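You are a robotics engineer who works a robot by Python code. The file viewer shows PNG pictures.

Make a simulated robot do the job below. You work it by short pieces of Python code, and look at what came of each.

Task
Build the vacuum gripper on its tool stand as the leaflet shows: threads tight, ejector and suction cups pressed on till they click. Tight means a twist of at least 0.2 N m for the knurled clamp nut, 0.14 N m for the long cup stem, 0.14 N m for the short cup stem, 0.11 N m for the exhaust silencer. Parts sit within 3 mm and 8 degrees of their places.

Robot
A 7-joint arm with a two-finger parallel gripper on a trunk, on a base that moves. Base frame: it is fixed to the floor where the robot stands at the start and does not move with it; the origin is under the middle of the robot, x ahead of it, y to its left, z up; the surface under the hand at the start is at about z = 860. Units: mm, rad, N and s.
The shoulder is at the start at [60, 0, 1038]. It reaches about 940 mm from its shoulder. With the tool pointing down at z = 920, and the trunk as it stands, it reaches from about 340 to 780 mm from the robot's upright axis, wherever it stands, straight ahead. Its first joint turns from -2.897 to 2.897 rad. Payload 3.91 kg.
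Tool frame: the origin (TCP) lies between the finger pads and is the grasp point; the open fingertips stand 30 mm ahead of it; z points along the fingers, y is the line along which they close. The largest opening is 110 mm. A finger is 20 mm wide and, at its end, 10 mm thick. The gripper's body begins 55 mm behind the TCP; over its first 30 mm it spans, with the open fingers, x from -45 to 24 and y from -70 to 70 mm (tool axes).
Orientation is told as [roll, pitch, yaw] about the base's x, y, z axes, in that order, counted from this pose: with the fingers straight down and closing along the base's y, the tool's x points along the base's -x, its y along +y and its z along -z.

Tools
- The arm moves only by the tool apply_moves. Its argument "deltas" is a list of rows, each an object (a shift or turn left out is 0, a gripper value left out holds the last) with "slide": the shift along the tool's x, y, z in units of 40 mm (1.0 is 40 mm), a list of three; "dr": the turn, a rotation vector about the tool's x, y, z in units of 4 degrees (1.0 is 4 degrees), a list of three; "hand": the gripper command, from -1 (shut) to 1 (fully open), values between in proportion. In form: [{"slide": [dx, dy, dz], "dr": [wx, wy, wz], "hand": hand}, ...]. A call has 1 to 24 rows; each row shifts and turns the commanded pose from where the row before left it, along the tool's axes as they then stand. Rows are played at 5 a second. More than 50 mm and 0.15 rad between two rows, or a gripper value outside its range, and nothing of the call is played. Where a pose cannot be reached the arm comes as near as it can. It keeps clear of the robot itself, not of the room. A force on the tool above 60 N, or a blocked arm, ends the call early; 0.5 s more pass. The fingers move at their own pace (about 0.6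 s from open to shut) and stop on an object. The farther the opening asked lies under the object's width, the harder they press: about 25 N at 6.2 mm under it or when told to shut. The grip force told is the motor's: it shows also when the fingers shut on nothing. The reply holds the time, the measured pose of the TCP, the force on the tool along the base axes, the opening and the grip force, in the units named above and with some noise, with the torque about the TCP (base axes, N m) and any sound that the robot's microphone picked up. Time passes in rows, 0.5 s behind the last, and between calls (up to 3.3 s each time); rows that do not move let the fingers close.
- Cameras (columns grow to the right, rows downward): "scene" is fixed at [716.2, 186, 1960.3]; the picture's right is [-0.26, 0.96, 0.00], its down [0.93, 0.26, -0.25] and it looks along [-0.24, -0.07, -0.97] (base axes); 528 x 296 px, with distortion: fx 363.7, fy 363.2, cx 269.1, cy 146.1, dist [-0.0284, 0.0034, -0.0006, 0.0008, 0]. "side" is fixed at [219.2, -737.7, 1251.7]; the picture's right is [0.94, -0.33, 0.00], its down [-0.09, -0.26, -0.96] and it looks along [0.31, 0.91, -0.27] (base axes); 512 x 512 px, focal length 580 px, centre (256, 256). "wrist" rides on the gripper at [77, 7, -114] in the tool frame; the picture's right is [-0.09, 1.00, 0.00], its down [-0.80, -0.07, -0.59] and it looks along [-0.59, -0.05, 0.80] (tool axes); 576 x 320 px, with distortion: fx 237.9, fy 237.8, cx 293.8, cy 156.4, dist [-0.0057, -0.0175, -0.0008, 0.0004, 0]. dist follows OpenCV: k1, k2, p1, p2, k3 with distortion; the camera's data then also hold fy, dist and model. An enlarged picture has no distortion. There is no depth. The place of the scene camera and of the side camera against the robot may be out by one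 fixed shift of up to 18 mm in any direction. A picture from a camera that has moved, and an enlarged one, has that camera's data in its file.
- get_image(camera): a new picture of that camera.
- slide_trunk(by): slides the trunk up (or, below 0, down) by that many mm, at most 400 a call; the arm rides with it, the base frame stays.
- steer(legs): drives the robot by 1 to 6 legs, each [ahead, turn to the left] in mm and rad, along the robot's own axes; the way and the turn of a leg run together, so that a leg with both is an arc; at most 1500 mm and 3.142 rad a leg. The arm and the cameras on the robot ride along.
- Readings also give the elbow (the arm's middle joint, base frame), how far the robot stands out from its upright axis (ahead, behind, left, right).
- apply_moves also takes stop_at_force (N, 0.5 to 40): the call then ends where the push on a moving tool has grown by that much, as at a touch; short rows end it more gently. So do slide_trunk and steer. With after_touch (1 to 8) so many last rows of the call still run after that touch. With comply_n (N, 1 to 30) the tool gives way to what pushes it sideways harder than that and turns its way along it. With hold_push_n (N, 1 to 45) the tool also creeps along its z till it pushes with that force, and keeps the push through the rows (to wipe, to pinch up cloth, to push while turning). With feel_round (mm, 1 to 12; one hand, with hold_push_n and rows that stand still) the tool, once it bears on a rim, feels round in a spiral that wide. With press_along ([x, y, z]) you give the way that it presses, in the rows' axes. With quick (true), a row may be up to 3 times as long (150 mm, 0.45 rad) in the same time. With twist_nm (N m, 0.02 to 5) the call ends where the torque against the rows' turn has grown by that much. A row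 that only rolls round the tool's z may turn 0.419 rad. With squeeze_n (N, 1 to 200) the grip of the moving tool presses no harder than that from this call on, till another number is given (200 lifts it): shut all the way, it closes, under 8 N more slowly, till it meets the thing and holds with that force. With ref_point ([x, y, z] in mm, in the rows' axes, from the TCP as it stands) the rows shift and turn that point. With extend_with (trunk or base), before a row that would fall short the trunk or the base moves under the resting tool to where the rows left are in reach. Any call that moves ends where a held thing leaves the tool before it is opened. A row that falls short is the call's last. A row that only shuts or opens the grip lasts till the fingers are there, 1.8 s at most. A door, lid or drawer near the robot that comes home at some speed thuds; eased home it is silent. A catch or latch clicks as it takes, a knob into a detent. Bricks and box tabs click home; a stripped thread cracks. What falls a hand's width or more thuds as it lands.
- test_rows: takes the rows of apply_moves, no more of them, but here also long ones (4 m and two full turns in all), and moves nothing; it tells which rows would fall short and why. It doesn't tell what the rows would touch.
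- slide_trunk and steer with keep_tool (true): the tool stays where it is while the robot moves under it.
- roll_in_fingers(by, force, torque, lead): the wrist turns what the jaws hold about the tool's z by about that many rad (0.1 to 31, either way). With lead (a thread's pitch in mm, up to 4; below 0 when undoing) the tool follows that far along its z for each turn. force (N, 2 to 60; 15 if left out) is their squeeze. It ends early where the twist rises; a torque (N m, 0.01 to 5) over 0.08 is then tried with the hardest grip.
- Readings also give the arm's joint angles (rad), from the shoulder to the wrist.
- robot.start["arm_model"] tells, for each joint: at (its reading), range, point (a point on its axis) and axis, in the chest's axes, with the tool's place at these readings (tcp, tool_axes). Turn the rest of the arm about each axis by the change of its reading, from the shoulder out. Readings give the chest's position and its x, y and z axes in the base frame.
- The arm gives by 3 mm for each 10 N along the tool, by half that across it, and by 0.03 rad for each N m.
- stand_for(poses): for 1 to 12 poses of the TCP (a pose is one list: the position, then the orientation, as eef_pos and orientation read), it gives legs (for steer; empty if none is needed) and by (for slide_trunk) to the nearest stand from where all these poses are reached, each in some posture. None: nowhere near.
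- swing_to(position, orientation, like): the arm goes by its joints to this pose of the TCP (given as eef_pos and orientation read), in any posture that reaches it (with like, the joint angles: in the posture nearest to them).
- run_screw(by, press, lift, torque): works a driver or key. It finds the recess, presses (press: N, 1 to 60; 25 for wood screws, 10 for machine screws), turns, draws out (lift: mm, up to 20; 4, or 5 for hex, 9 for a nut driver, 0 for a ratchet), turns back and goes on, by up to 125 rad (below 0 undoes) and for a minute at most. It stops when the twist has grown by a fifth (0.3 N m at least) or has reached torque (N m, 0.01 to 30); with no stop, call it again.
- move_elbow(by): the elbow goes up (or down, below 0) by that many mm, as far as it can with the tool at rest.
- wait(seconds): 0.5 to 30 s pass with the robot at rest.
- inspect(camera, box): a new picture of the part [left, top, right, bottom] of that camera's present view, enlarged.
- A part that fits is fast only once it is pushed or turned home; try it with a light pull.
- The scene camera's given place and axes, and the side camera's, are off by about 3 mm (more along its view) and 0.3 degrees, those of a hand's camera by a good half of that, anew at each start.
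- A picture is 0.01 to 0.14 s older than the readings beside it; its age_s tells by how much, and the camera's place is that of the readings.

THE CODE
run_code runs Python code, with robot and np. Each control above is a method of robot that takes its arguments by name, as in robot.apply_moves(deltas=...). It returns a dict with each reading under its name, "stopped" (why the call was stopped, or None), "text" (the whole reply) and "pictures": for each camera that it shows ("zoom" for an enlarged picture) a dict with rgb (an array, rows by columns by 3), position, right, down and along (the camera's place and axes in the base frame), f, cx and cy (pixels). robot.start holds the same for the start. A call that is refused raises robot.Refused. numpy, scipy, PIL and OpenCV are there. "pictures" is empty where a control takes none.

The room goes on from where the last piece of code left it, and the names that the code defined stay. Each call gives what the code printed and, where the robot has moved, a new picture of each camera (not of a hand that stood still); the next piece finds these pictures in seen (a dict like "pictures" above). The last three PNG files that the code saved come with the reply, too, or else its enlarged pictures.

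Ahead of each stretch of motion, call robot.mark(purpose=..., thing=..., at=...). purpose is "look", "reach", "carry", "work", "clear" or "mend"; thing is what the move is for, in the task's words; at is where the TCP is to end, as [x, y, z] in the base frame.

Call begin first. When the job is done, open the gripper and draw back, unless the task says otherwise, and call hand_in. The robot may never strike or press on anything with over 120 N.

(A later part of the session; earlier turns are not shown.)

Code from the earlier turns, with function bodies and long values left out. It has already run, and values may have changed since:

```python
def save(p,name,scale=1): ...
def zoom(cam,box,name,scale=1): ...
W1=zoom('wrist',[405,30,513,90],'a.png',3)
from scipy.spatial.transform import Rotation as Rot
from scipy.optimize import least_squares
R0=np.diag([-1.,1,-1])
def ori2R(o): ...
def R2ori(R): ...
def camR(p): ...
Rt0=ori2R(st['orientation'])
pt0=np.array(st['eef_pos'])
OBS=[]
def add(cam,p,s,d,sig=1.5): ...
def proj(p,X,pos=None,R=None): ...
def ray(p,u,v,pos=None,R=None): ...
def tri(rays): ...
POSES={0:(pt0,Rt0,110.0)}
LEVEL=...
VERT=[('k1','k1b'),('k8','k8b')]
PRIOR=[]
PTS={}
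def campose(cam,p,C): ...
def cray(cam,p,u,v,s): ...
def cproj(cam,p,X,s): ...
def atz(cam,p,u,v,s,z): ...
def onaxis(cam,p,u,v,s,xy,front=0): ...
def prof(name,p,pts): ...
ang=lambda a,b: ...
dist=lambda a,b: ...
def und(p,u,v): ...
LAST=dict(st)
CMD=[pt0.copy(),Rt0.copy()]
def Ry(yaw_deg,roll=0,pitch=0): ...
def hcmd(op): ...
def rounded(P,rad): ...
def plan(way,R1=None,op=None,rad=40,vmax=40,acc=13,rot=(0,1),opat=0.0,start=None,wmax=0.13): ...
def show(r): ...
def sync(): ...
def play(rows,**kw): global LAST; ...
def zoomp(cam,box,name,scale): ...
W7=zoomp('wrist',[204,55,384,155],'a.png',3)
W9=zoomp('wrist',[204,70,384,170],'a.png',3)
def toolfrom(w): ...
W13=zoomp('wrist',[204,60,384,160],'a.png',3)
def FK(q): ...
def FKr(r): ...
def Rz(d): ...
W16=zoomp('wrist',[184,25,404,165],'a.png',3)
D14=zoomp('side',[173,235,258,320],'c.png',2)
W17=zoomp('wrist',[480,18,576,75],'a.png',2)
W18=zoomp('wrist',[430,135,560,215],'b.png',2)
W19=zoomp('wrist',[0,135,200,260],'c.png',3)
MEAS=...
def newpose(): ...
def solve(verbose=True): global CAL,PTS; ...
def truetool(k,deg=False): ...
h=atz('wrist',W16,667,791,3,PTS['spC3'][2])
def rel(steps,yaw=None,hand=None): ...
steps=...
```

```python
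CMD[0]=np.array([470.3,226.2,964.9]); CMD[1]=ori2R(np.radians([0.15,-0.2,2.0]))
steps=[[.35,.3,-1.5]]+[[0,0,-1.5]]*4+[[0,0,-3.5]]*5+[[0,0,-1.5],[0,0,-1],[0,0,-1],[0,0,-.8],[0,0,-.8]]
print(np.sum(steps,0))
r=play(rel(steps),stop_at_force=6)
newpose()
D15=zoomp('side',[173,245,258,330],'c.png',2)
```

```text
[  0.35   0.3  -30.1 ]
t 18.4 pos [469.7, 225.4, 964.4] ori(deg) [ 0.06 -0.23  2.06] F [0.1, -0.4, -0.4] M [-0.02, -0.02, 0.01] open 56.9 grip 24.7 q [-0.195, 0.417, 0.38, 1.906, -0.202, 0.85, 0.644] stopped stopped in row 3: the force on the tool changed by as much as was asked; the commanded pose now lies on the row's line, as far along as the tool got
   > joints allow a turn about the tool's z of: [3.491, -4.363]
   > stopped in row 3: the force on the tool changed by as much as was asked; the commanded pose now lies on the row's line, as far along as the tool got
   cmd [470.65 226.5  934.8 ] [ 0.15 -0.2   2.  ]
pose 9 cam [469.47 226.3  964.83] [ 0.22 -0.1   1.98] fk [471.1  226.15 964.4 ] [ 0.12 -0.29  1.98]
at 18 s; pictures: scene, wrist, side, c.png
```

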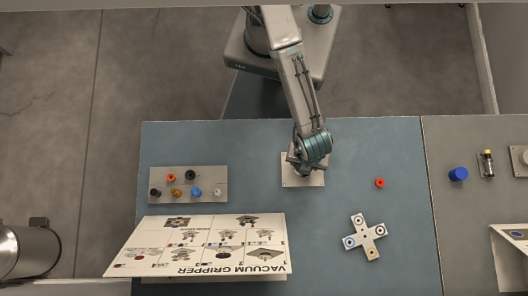

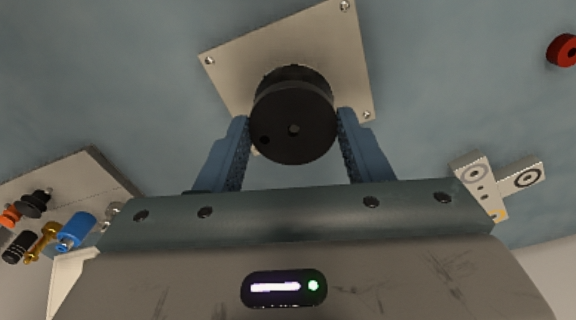

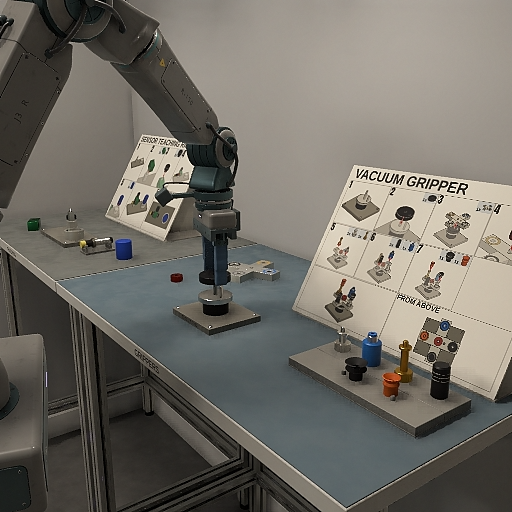

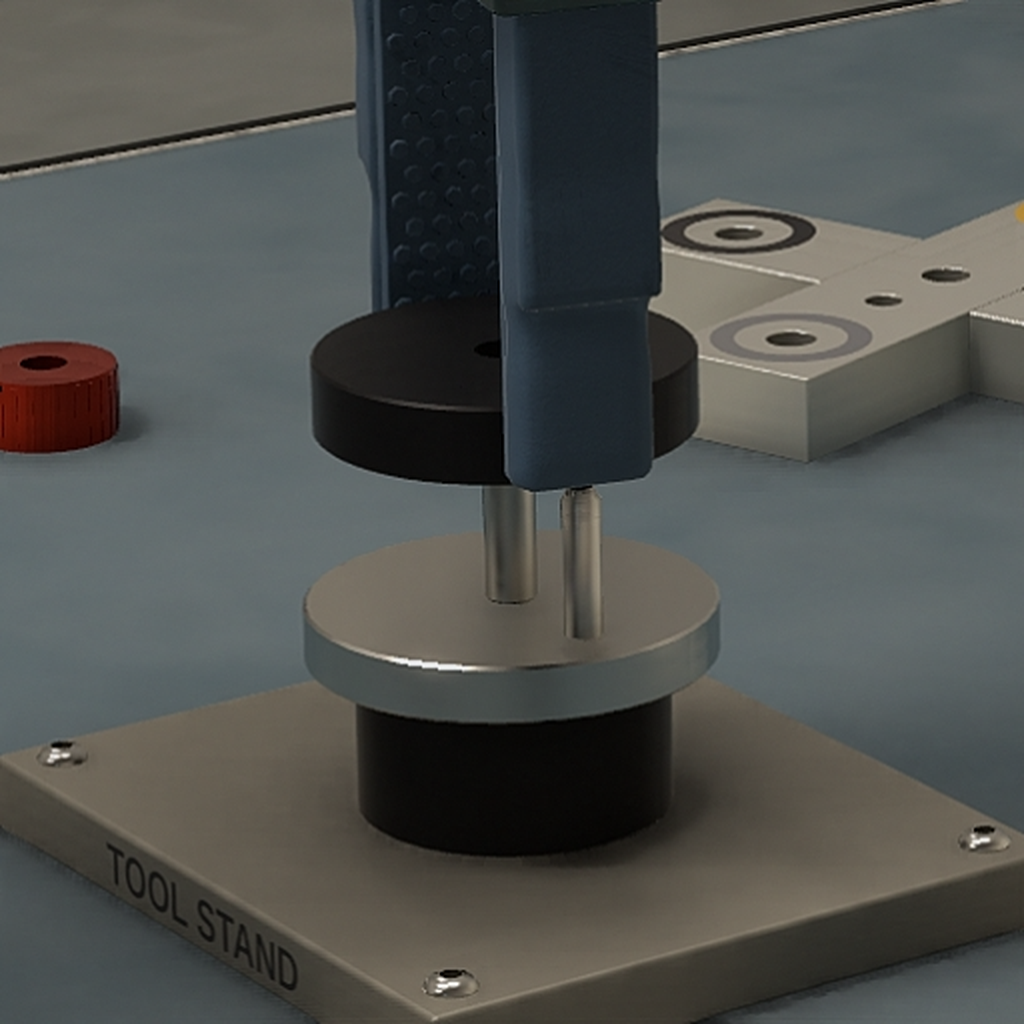

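```python
W20=zoomp('wrist',[245,105,341,158],None,3)
a=np.clip((np.asarray(W20['rgb'])/255.)**0.6*255*1.2,0,255).astype(np.uint8); save(dict(rgb=a),'a.png',3)
W21=zoomp('wrist',[184,25,404,165],'b.png',3)
```

```text
at 18 s; pictures: a.png, b.png
```

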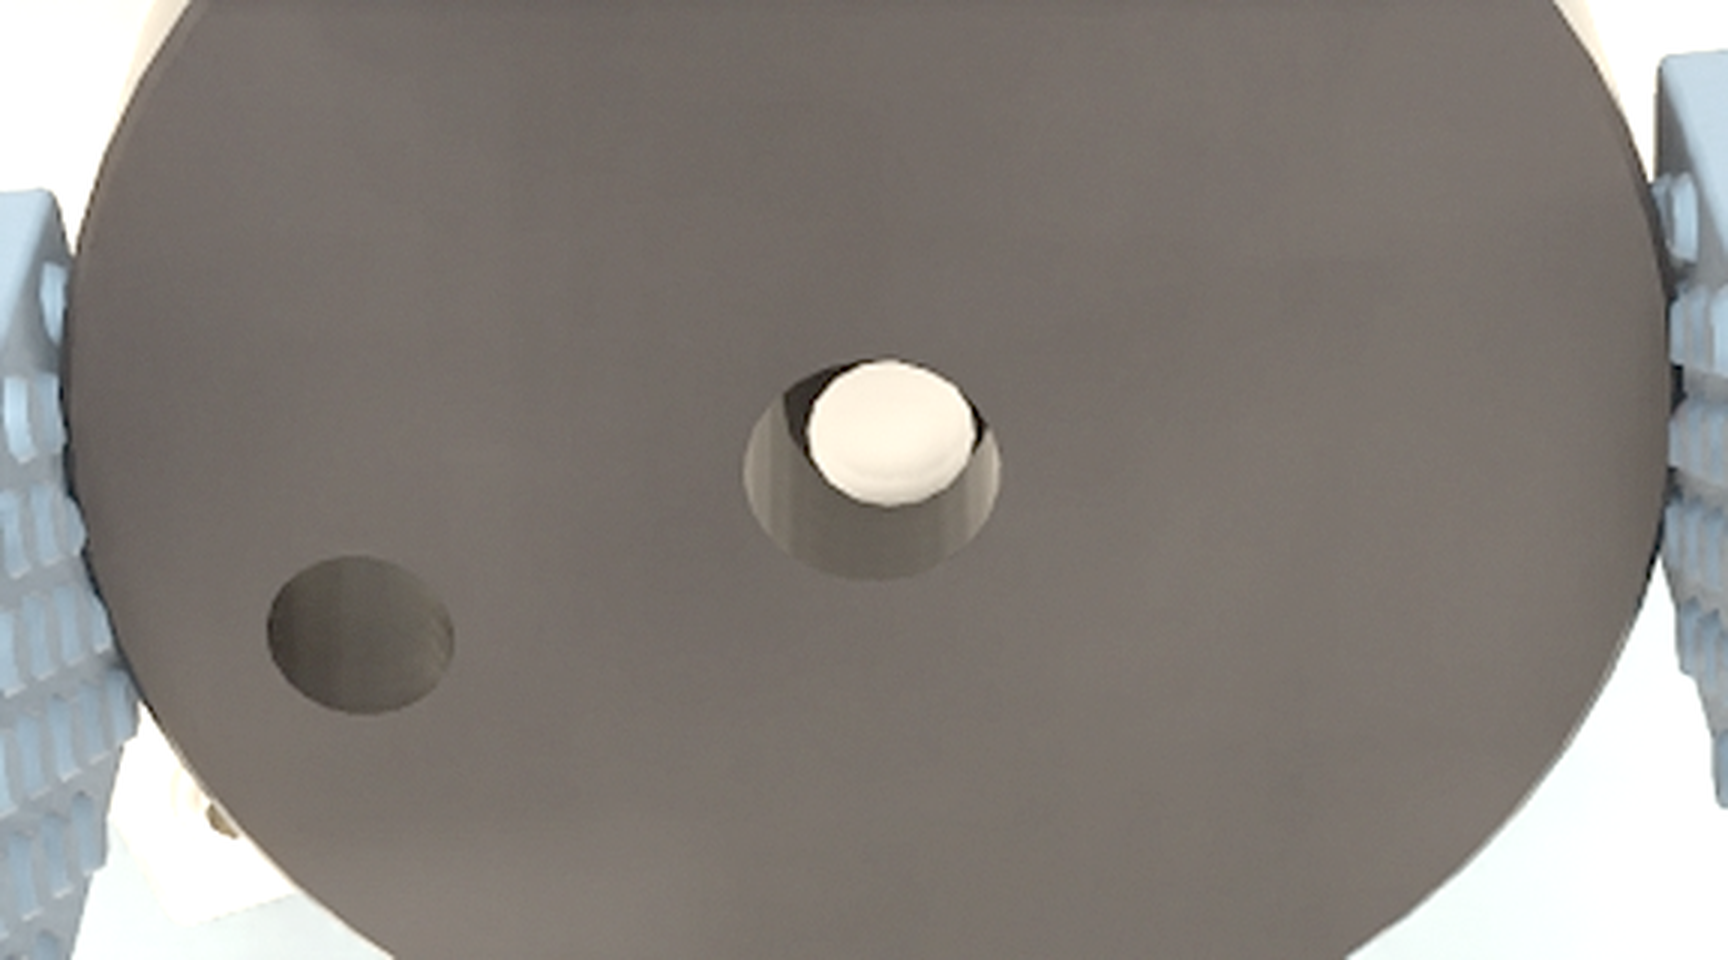

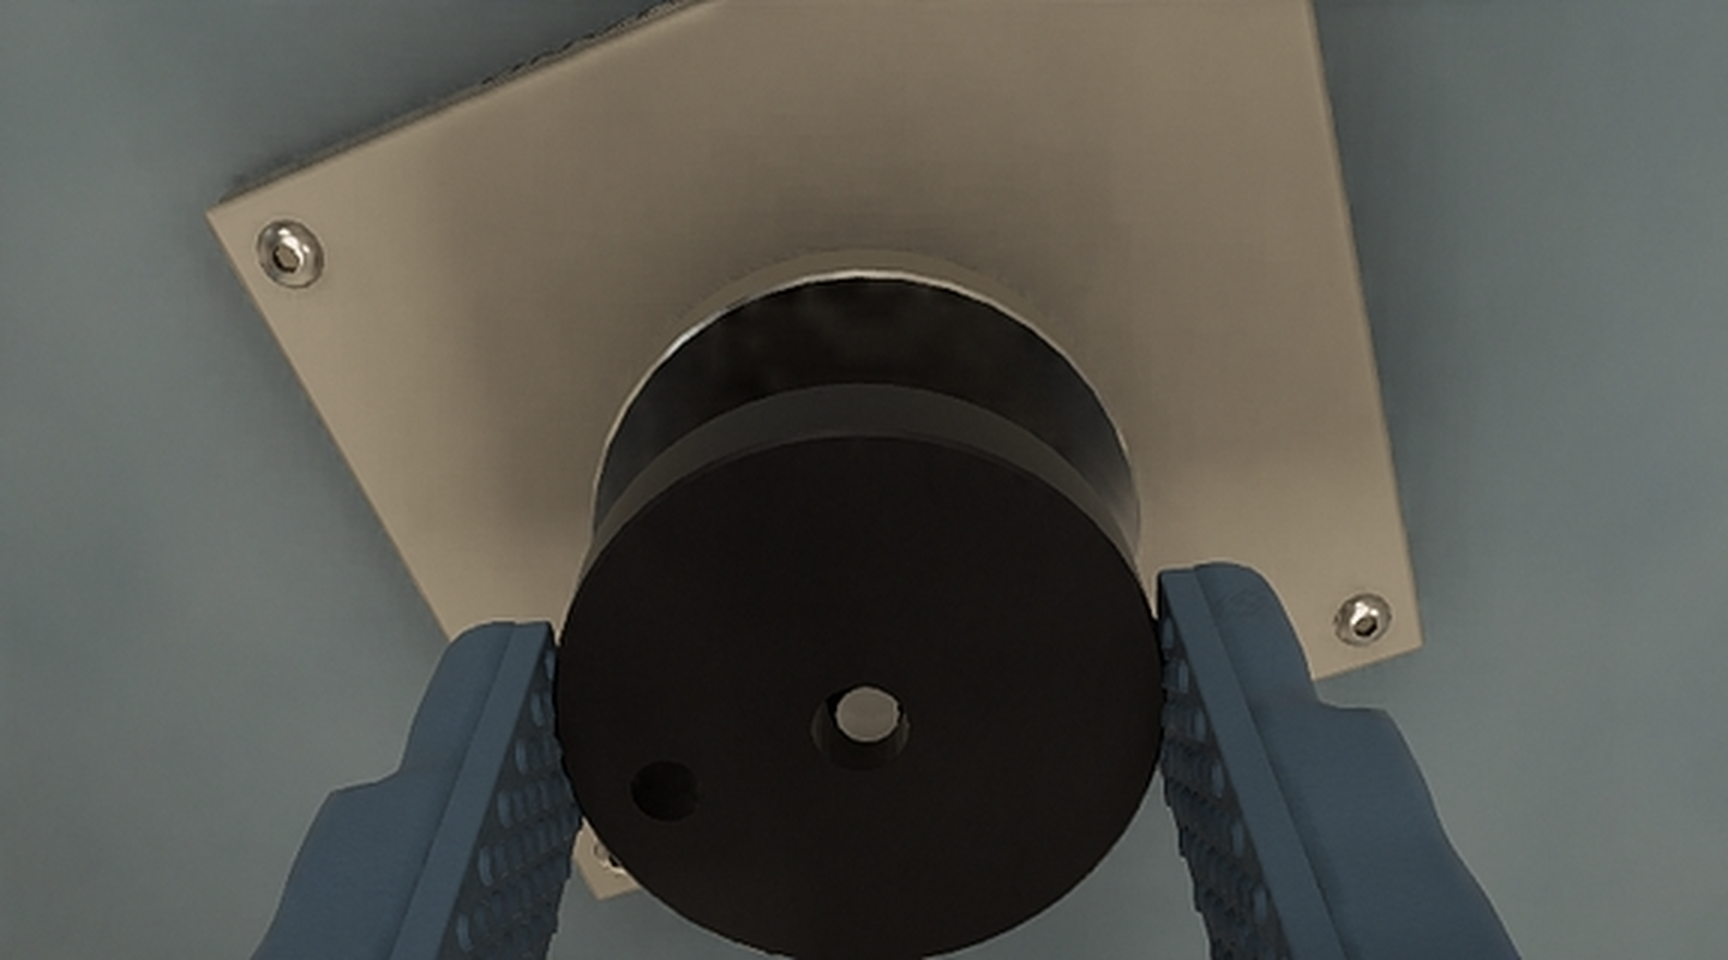

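```python
add('wrist',W21,3,dict(stA=(208,213),stC=(1422,645),stD=(598,899)),2)
add('wrist',W20,3,dict(stud=(891,434),spC4=(872.5,470)),2)
add('side',D15,2,dict(spC4=(504,349)))
solve(['spC3','spC4','stud','pin'])
CMD[0]=np.array([470.6,226.4,964.5]); CMD[1]=ori2R(np.radians([0.15,-0.2,2.0]))
d=PTS['stud']-PTS['spC4']; print(d)
steps=[[d[0],d[1]+.05,0],[0,0,0]]+[[0,0,-1.5]]*5+[[0,0,-3.4]]*5+[[0,0,-1.5],[0,0,-1],[0,0,-1],[0,0,-.8],[0,0,-.8]]
r=play(rel(steps),stop_at_force=6)
newpose()
D15=zoomp('side',[173,245,258,330],'c.png',2)
W22=zoomp('wrist',[184,25,404,165],'b.png',3)
```

```text
cost 53.1 301 [ 0.36  0.67  0.95 -1.46  3.86  0.94 -0.18  1.03 -0.04]
bad wrist 1 F-+ [-0.21 -2.77]
stud [469.87 226.97 941.23]
pin [475.76 207.8  928.13]
spC3 [470.06 228.26 957.81]
spC4 [469.49 226.31 944.42]
tool 9 [470.38 226.17 964.43] [ 0.13 -0.2   2.04]
[ 0.38  0.66 -3.19]
t 21.9 pos [469.4, 226.1, 936.9] ori(deg) [ 0.17 -0.23  2.06] F [0.5, -1.0, 2.2] M [0.04, 0.03, 0.04] open 56.9 grip 25.2 q [-0.211, 0.463, 0.363, 1.929, -0.225, 0.784, 0.661] stopped None
   > joints allow a turn about the tool's z of: [3.491, -4.363]
   cmd [470.98 227.11 934.9 ] [ 0.15 -0.2   2.  ]
pose 10 cam [470.32 226.64 937.36] [ 0.29 -0.13  1.98] fk [470.86 226.69 936.75] [ 0.18 -0.22  2.15]
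at 22 s; pictures: scene, wrist, side, c.png, b.png
```

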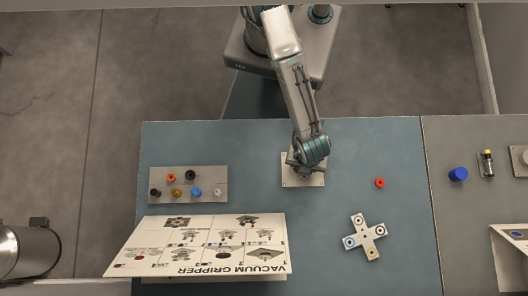

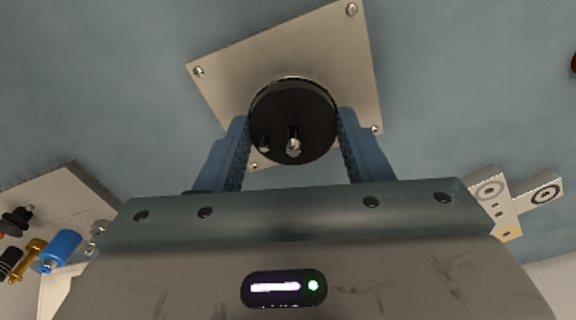

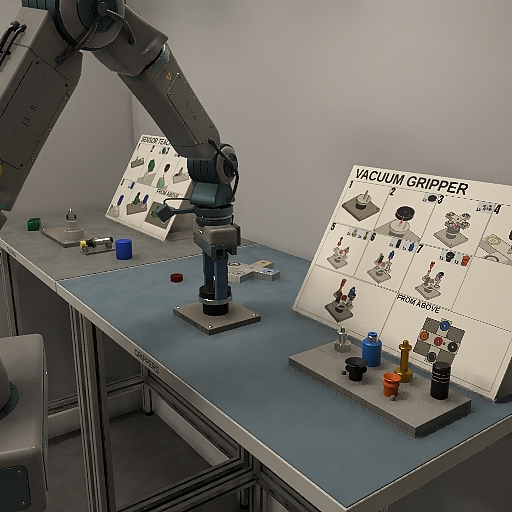

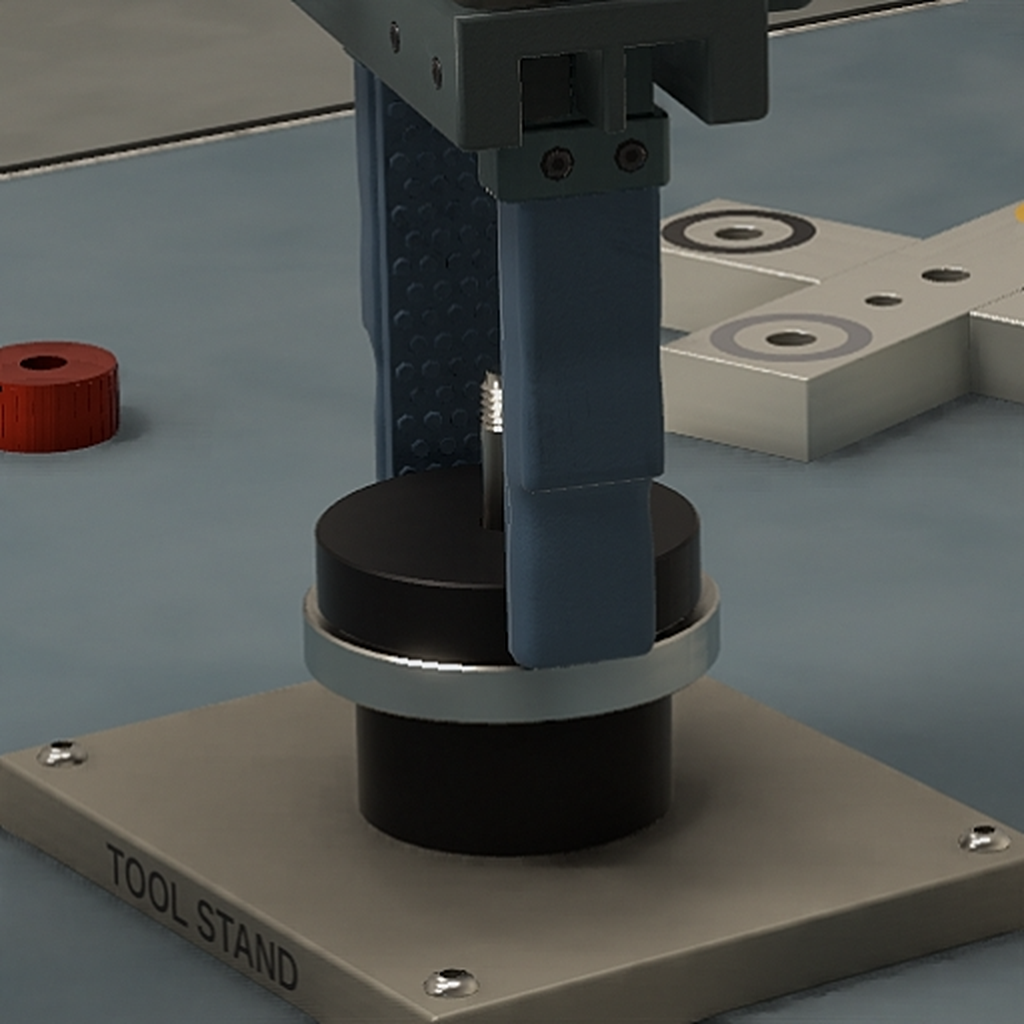

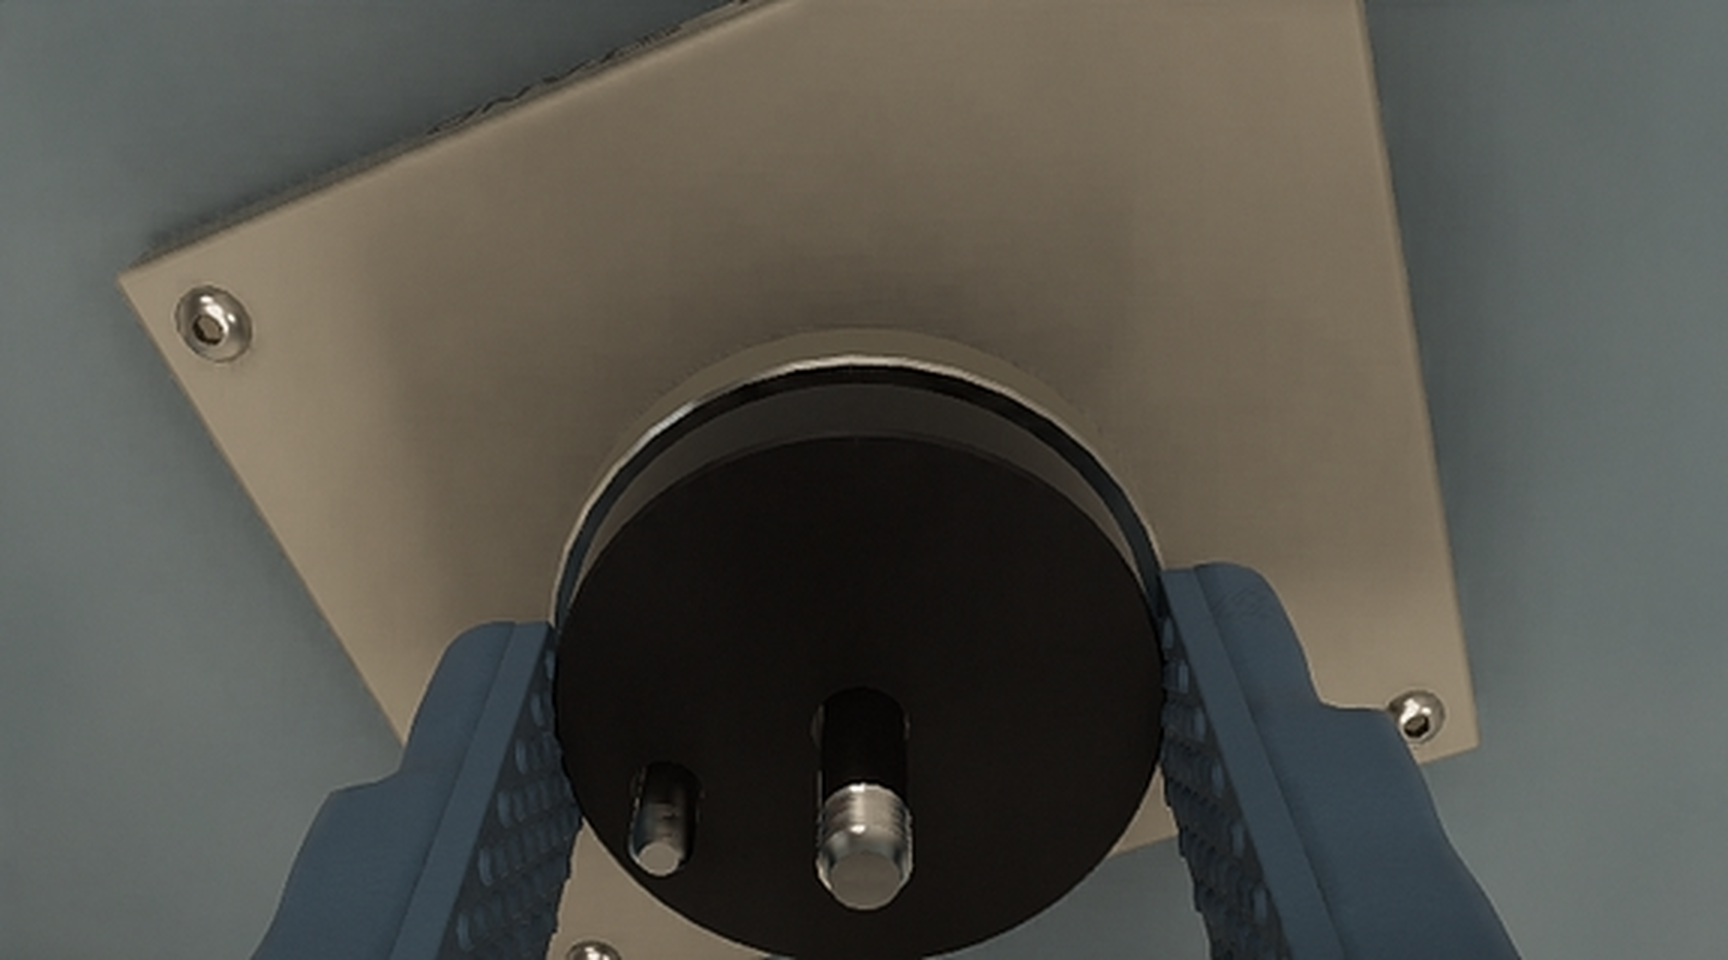

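```python
add('wrist',W22,3,dict(stA=(120,277),stC=(1478,744),stud=(865,879),pin=(658,858)),2)
CMD[0]=np.array([470.9,227.0,935.6])
robot.mark(purpose='clear',thing='black spacer disc',at=[470.9,227,990])
r=play([dict(hand=hcmd(88))])
c=PTS['cC']
rows=plan([[470.9,227,1000],[c[0],c[1],985],[c[0],c[1],918]],Ry(-9.15),rad=[35,55],rot=(.15,.85),vmax=36,acc=11)
print(robot.test_rows(deltas=rows)['text'])
robot.mark(purpose='reach',thing='cross-shaped plate',at=[c[0],c[1],892])
r=play(rows+[{}])
newpose()
W23=zoomp('wrist',[154,20,434,185],'a.png',3)
D16=zoomp('side',[205,230,290,315],'c.png',2)
for n in ('cGrey','cPin','cC','cGold','cBlue','cBlack'): print(n,cproj('wrist',W23,PTS[n],3))
```

```text
t 22.7 pos [469.6, 225.0, 934.6] ori(deg) [ 0.17 -0.23  2.06] F [-0.6, -0.5, -0.9] M [0.0, 0.0, -0.01] open 88.0 grip 0.0 q [-0.209, 0.464, 0.363, 1.93, -0.225, 0.78, 0.661] stopped None
   > mean force: [-0.24, -0.04, 1.12]
   > joints allow a turn about the tool's z of: [3.491, -4.363]
   cmd [470.9 227.  935.6] [ 0.15 -0.2   2.  ]
every row is in reach
t 25.9 pos [616.1, 455.7, 915.6] ori(deg) [ 0.06  0.   -9.28] F [-0.4, -0.3, -0.1] M [0.0, 0.04, -0.03] open 88.0 grip 0.0 q [-0.614, 1.194, 0.267, 0.564, -0.251, 1.4, 0.918] stopped None
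   > joints allow a turn about the tool's z of: [2.094, -4.014]
   cmd [616.31 454.01 918.  ] [ 0.    0.   -9.15]
pose 11 cam [614.91 455.21 916.65] [ 0.11  0.04 -9.28] fk [616.51 455.15 915.88] [ 0.07 -0.04 -9.19]
cGrey [515.51 330.21]
cPin [723.87 485.71]
cC [853.53 581.67]
cGold [1125.78  783.26]
cBlue [633.85 820.5 ]
cBlack [1138.83  271.58]
at 26 s; pictures: scene, wrist, side, a.png, c.png
```

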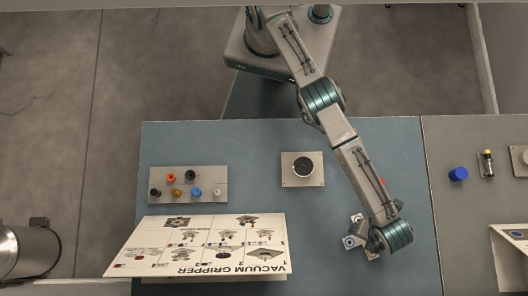

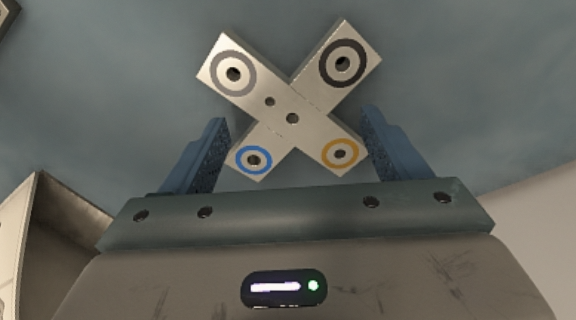

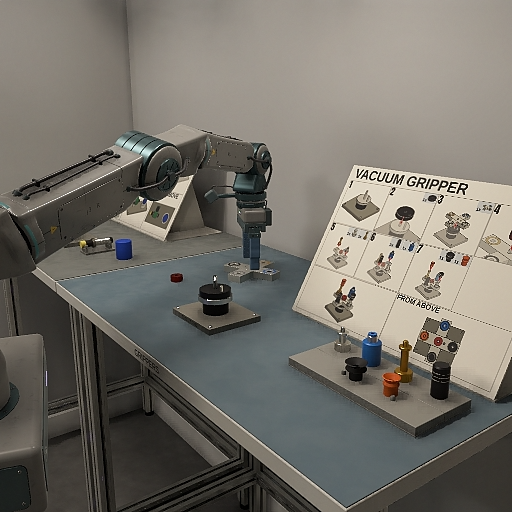

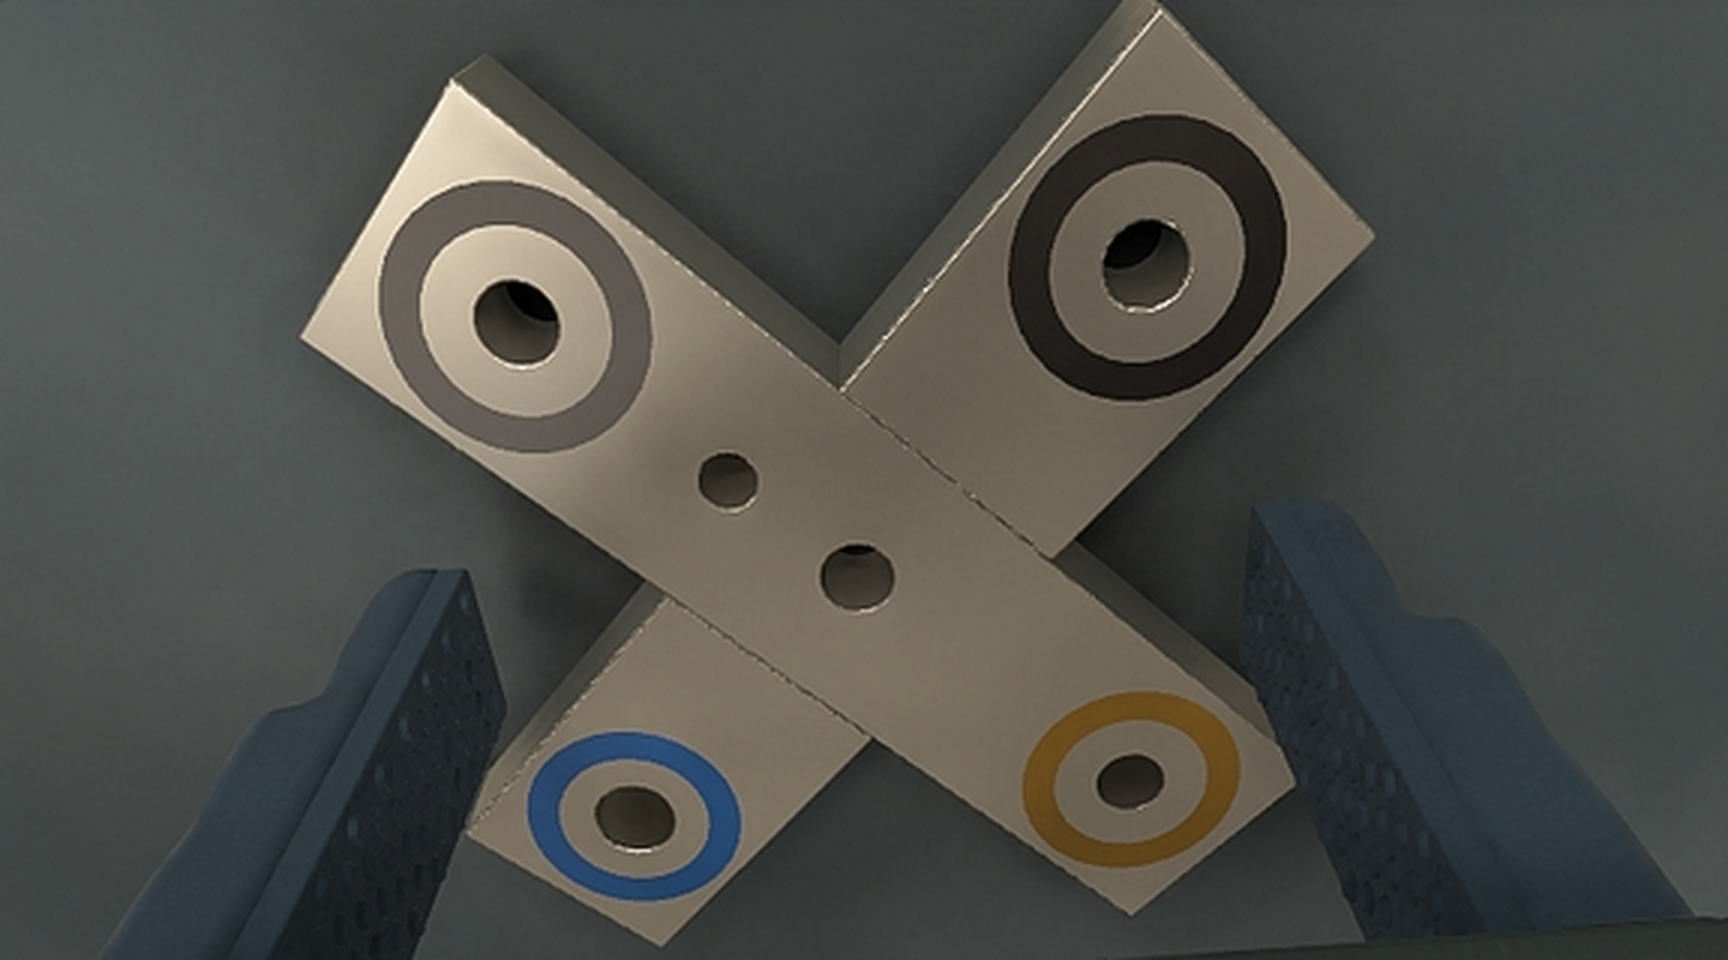

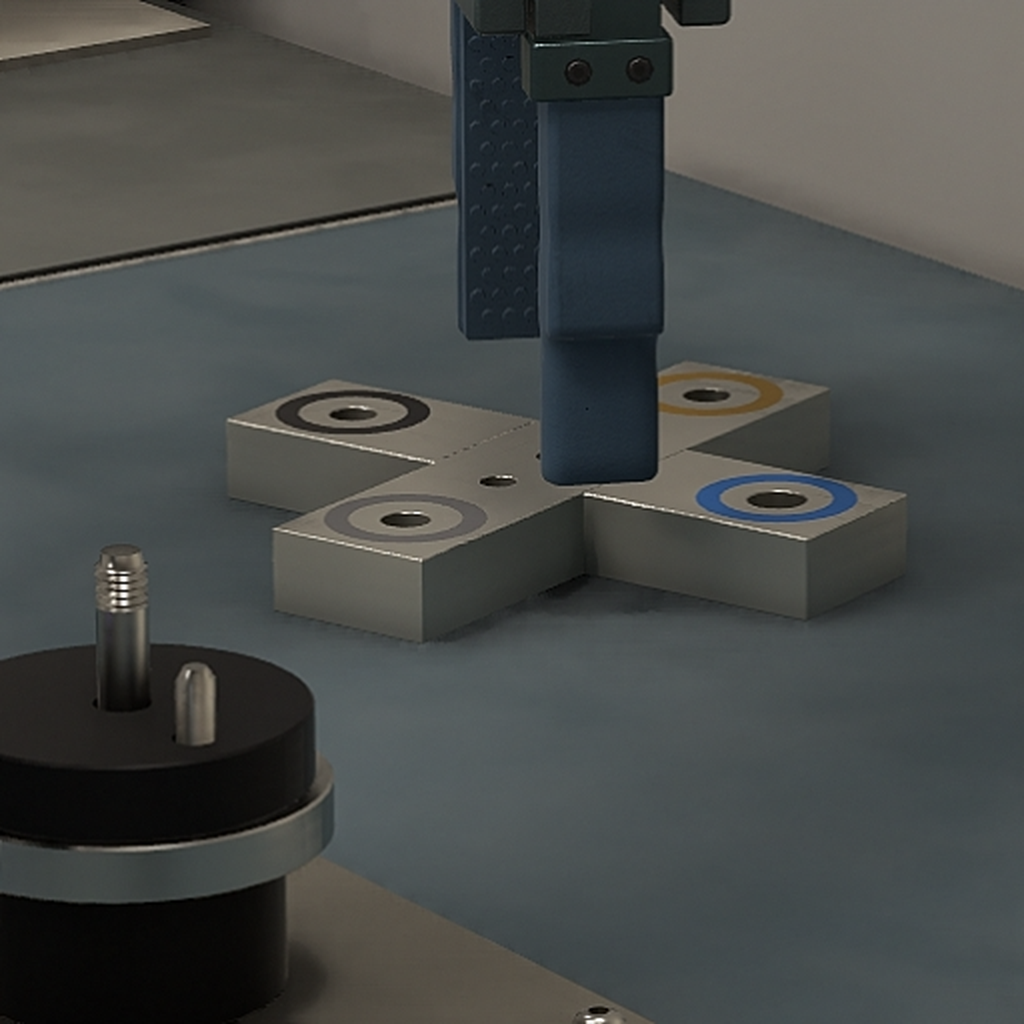

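```python
add('wrist',W23,3,dict(cGrey=(517,324),cPin=(728,482),cC=(857,578),cGold=(1130,782),cBlue=(635,819),cBlack=(1147,266),k1=(301,337),k2=(452,81),k3=(1162,8),k4=(1375,237),k5=(1296,785),k6=(1131,914),k7=(662,947),k8=(468,832)),1.5)
add('wrist',W23,3,{'F+-':(467,569),'F--':(509,709),'F++':(1254,508)},3)
add('side',D16,2,{'F++':(467,339)},3)
solve(['cC','stud','nut','k1b'])
p,R=truetool(max(POSES)); d=PTS['cC']-p; print(d,ang('cGold','cGrey'))
```

```text
cost 113.3 369 [ 0.31  0.67  0.96 -1.03  4.22  0.42 -0.21  1.01 -0.04]
bad scene None k5 [-2.63  0.52]
bad wrist 1 F-+ [-0.16 -2.66]
bad wrist 7 k5 [-2.62  1.14]
bad wrist 11 k5 [ 4.57 -6.18]
stud [469.89 227.05 941.14]
cC [616.49 454.33 875.54]
nut [446.4  465.89 872.82]
k1b [572.37 401.6  860.23]
tool 11 [615.73 455.06 915.63] [ 0.03  0.01 -9.14]
[  0.75  -0.72 -40.09] -144.08882036183434
at 26 s; pictures: none, as the robot has not moved
```

```python
OBS[:]=[o for o in OBS if not (o[1] is W23 and o[2]=='k5')]
CMD[0]=p.copy(); CMD[1]=ori2R(np.radians([0.03,0,-9.15]))
r=play(plan([[616.5,454.4,891.8]],vmax=10,acc=5,op=76)+[dict(hand=-1),{}])
newpose()
W24=zoomp('wrist',[144,15,444,195],'a.png',3)
D17=zoomp('side',[205,230,290,315],'c.png',2)
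for n in ('cGrey','cPin','cC','cGold','cBlue','cBlack'): print(n,cproj('wrist',W24,PTS[n],3))
```

```text
t 27.9 pos [617.8, 453.1, 893.6] ori(deg) [ 0.06  0.   -9.28] F [-0.2, 0.5, 0.4] M [-0.22, -0.05, -0.04] open 67.3 grip 24.9 q [-0.609, 1.213, 0.264, 0.588, -0.251, 1.356, 0.918] stopped None
   > mean force: [-0.12, -0.26, 0.71]
   > joints allow a turn about the tool's z of: [2.269, -4.014]
   cmd [616.5 454.4 891.8] [ 0.03  0.   -9.15]
pose 12 cam [618.37 454.65 892.73] [ 0.19  0.05 -9.14] fk [618.52 454.18 894.01] [ 0.18 -0.04 -9.2 ]
cGrey [495.46 368.64]
cPin [718.65 529.93]
cC [853.97 627.13]
cGold [1133.57  827.87]
cBlue [627.52 863.92]
cBlack [1159.55  308.69]
at 28 s; pictures: scene, wrist, side, a.png, c.png
```

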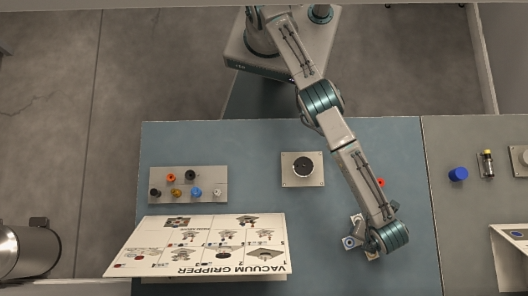

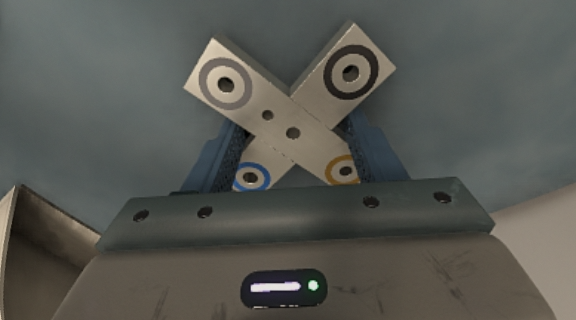

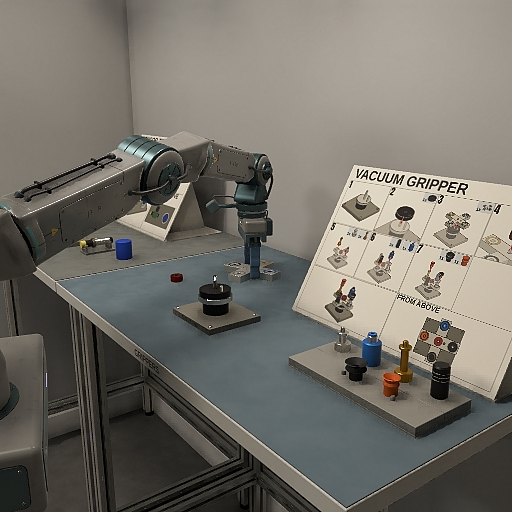

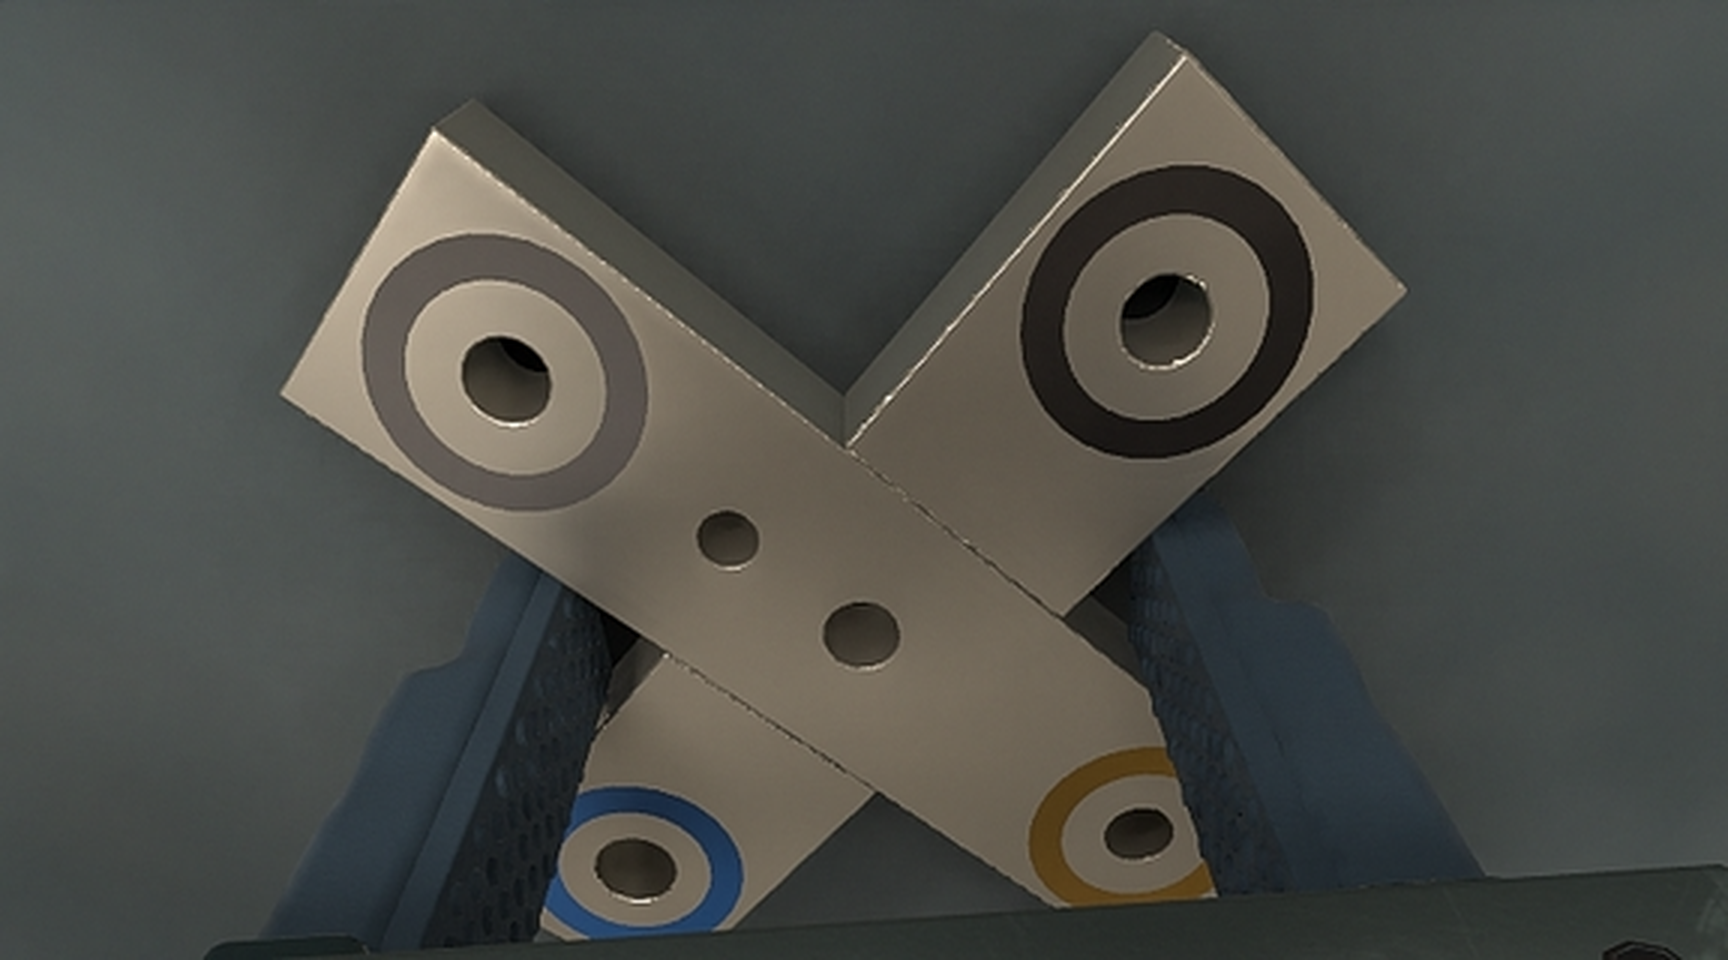

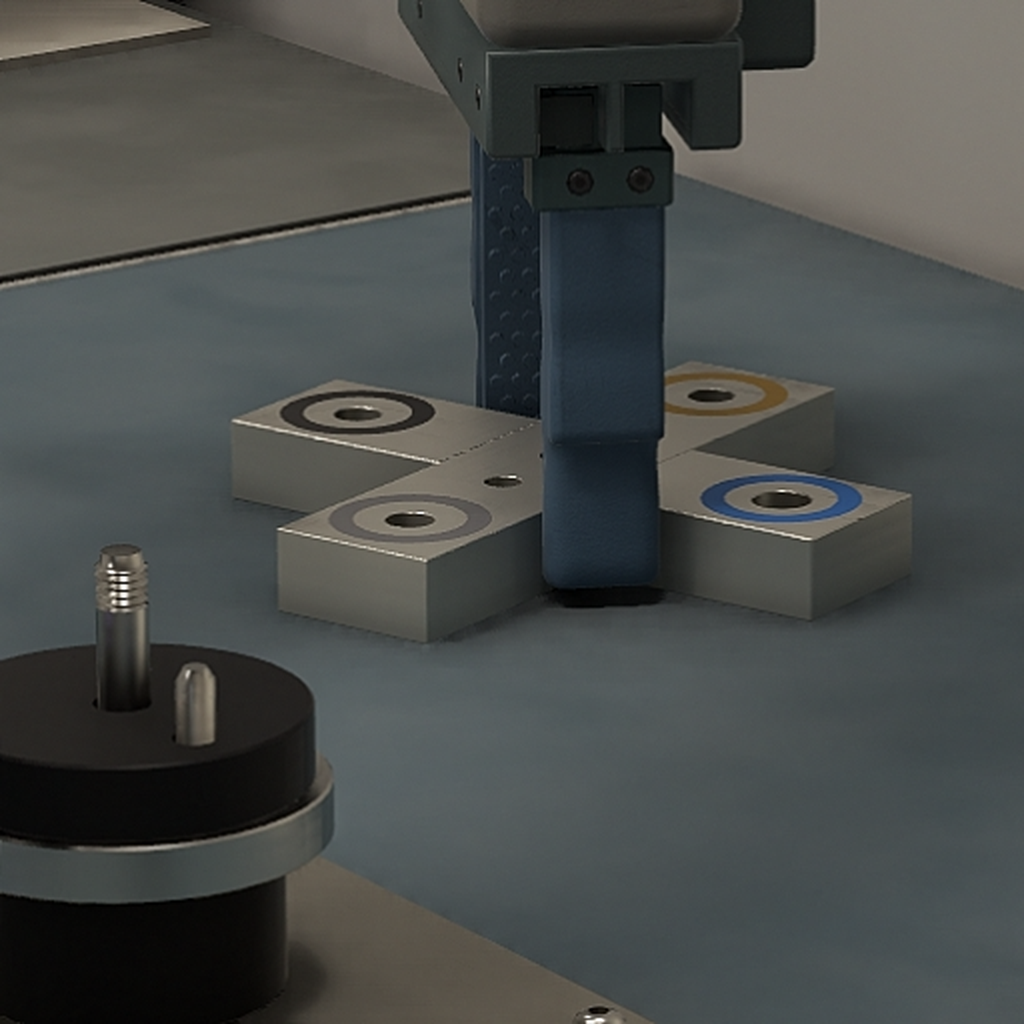

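```python
def wristlocal(p):
    pos,R=campose('wrist',p,CAL); pt,Rt=truetool(p['pose']); return Rt.T@(pos-pt),Rt.T@R
CM=dict(cGrey=[49,0,0],cPin=[20,0,0],cC=[0,0,0],cGold=[-49,0,0],cBlue=[0,49,0],cBlack=[0,-49,0])
def pnp(p,s,obs,model,x0):
    pos,R=wristlocal(p); M=np.array([model[n] for n in obs],float); U=(np.array(list(obs.values()),float)+.5)/s
    f=lambda x:((proj(p,x[:3]+M@(R0@Rot.from_euler('zyx',x[3:],degrees=True).as_matrix()).T,pos,R)-U)*s).ravel()
    o=least_squares(f,x0); print('pnp',o.x,np.abs(o.fun).max()); return o.x
x=pnp(W24,3,dict(cGrey=(507,382),cPin=(728,540),cC=(861,636),cGold=(1139,834),cBlue=(636,871),cBlack=(1167,322)),CM,[0,0,18,-135,0,0])
yaw=-73.0-x[3]; print(yaw)
CMD[0]=np.array([617.3,454.3,893.0]); CMD[1]=ori2R(np.radians([0.1,0,-9.2]))
T=PTS['stud']-Ry(yaw)@np.r_[x[:2],0]
robot.mark(purpose='carry',thing='cross-shaped plate',at=[T[0],T[1],950])
rows=plan([[617.3,454.3,993],[T[0],T[1],997],[T[0],T[1],979]],Ry(yaw),rad=[70,22],rot=(.12,.88),vmax=28,acc=7)
print(len(rows),robot.test_rows(deltas=rows)['text'])
r=play(rows+[{}])
newpose()
W25=zoomp('wrist',[144,15,444,195],'a.png',3)
D18=zoomp('side',[165,228,265,328],'c.png',2)
S7=zoomp('scene',[258,138,346,192],'b.png',3)
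```

```text
pnp [   0.33    0.18   17.38 -134.94    0.15   -0.32] 1.1150188295452494
61.94340800361036
17 every row is in reach
t 31.7 pos [471.5, 226.9, 980.3] ori(deg) [ 0.17  0.06 61.76] F [0.4, 0.0, -3.4] M [-0.02, 0.02, 0.03] open 67.3 grip 24.9 q [-0.017, 0.436, 0.607, 1.881, -0.304, 0.92, -0.309] stopped None
   > joints allow a turn about the tool's z of: [3.665, -3.316]
   cmd [470.2  227.25 979.  ] [ 0.    0.   61.94]
pose 13 cam [469.79 227.75 982.1 ] [ 0.24  0.22 61.78] fk [472.03 226.42 980.42] [ 0.2   0.04 61.66]
at 32 s; pictures: scene, wrist, side, a.png, c.png, b.png
```

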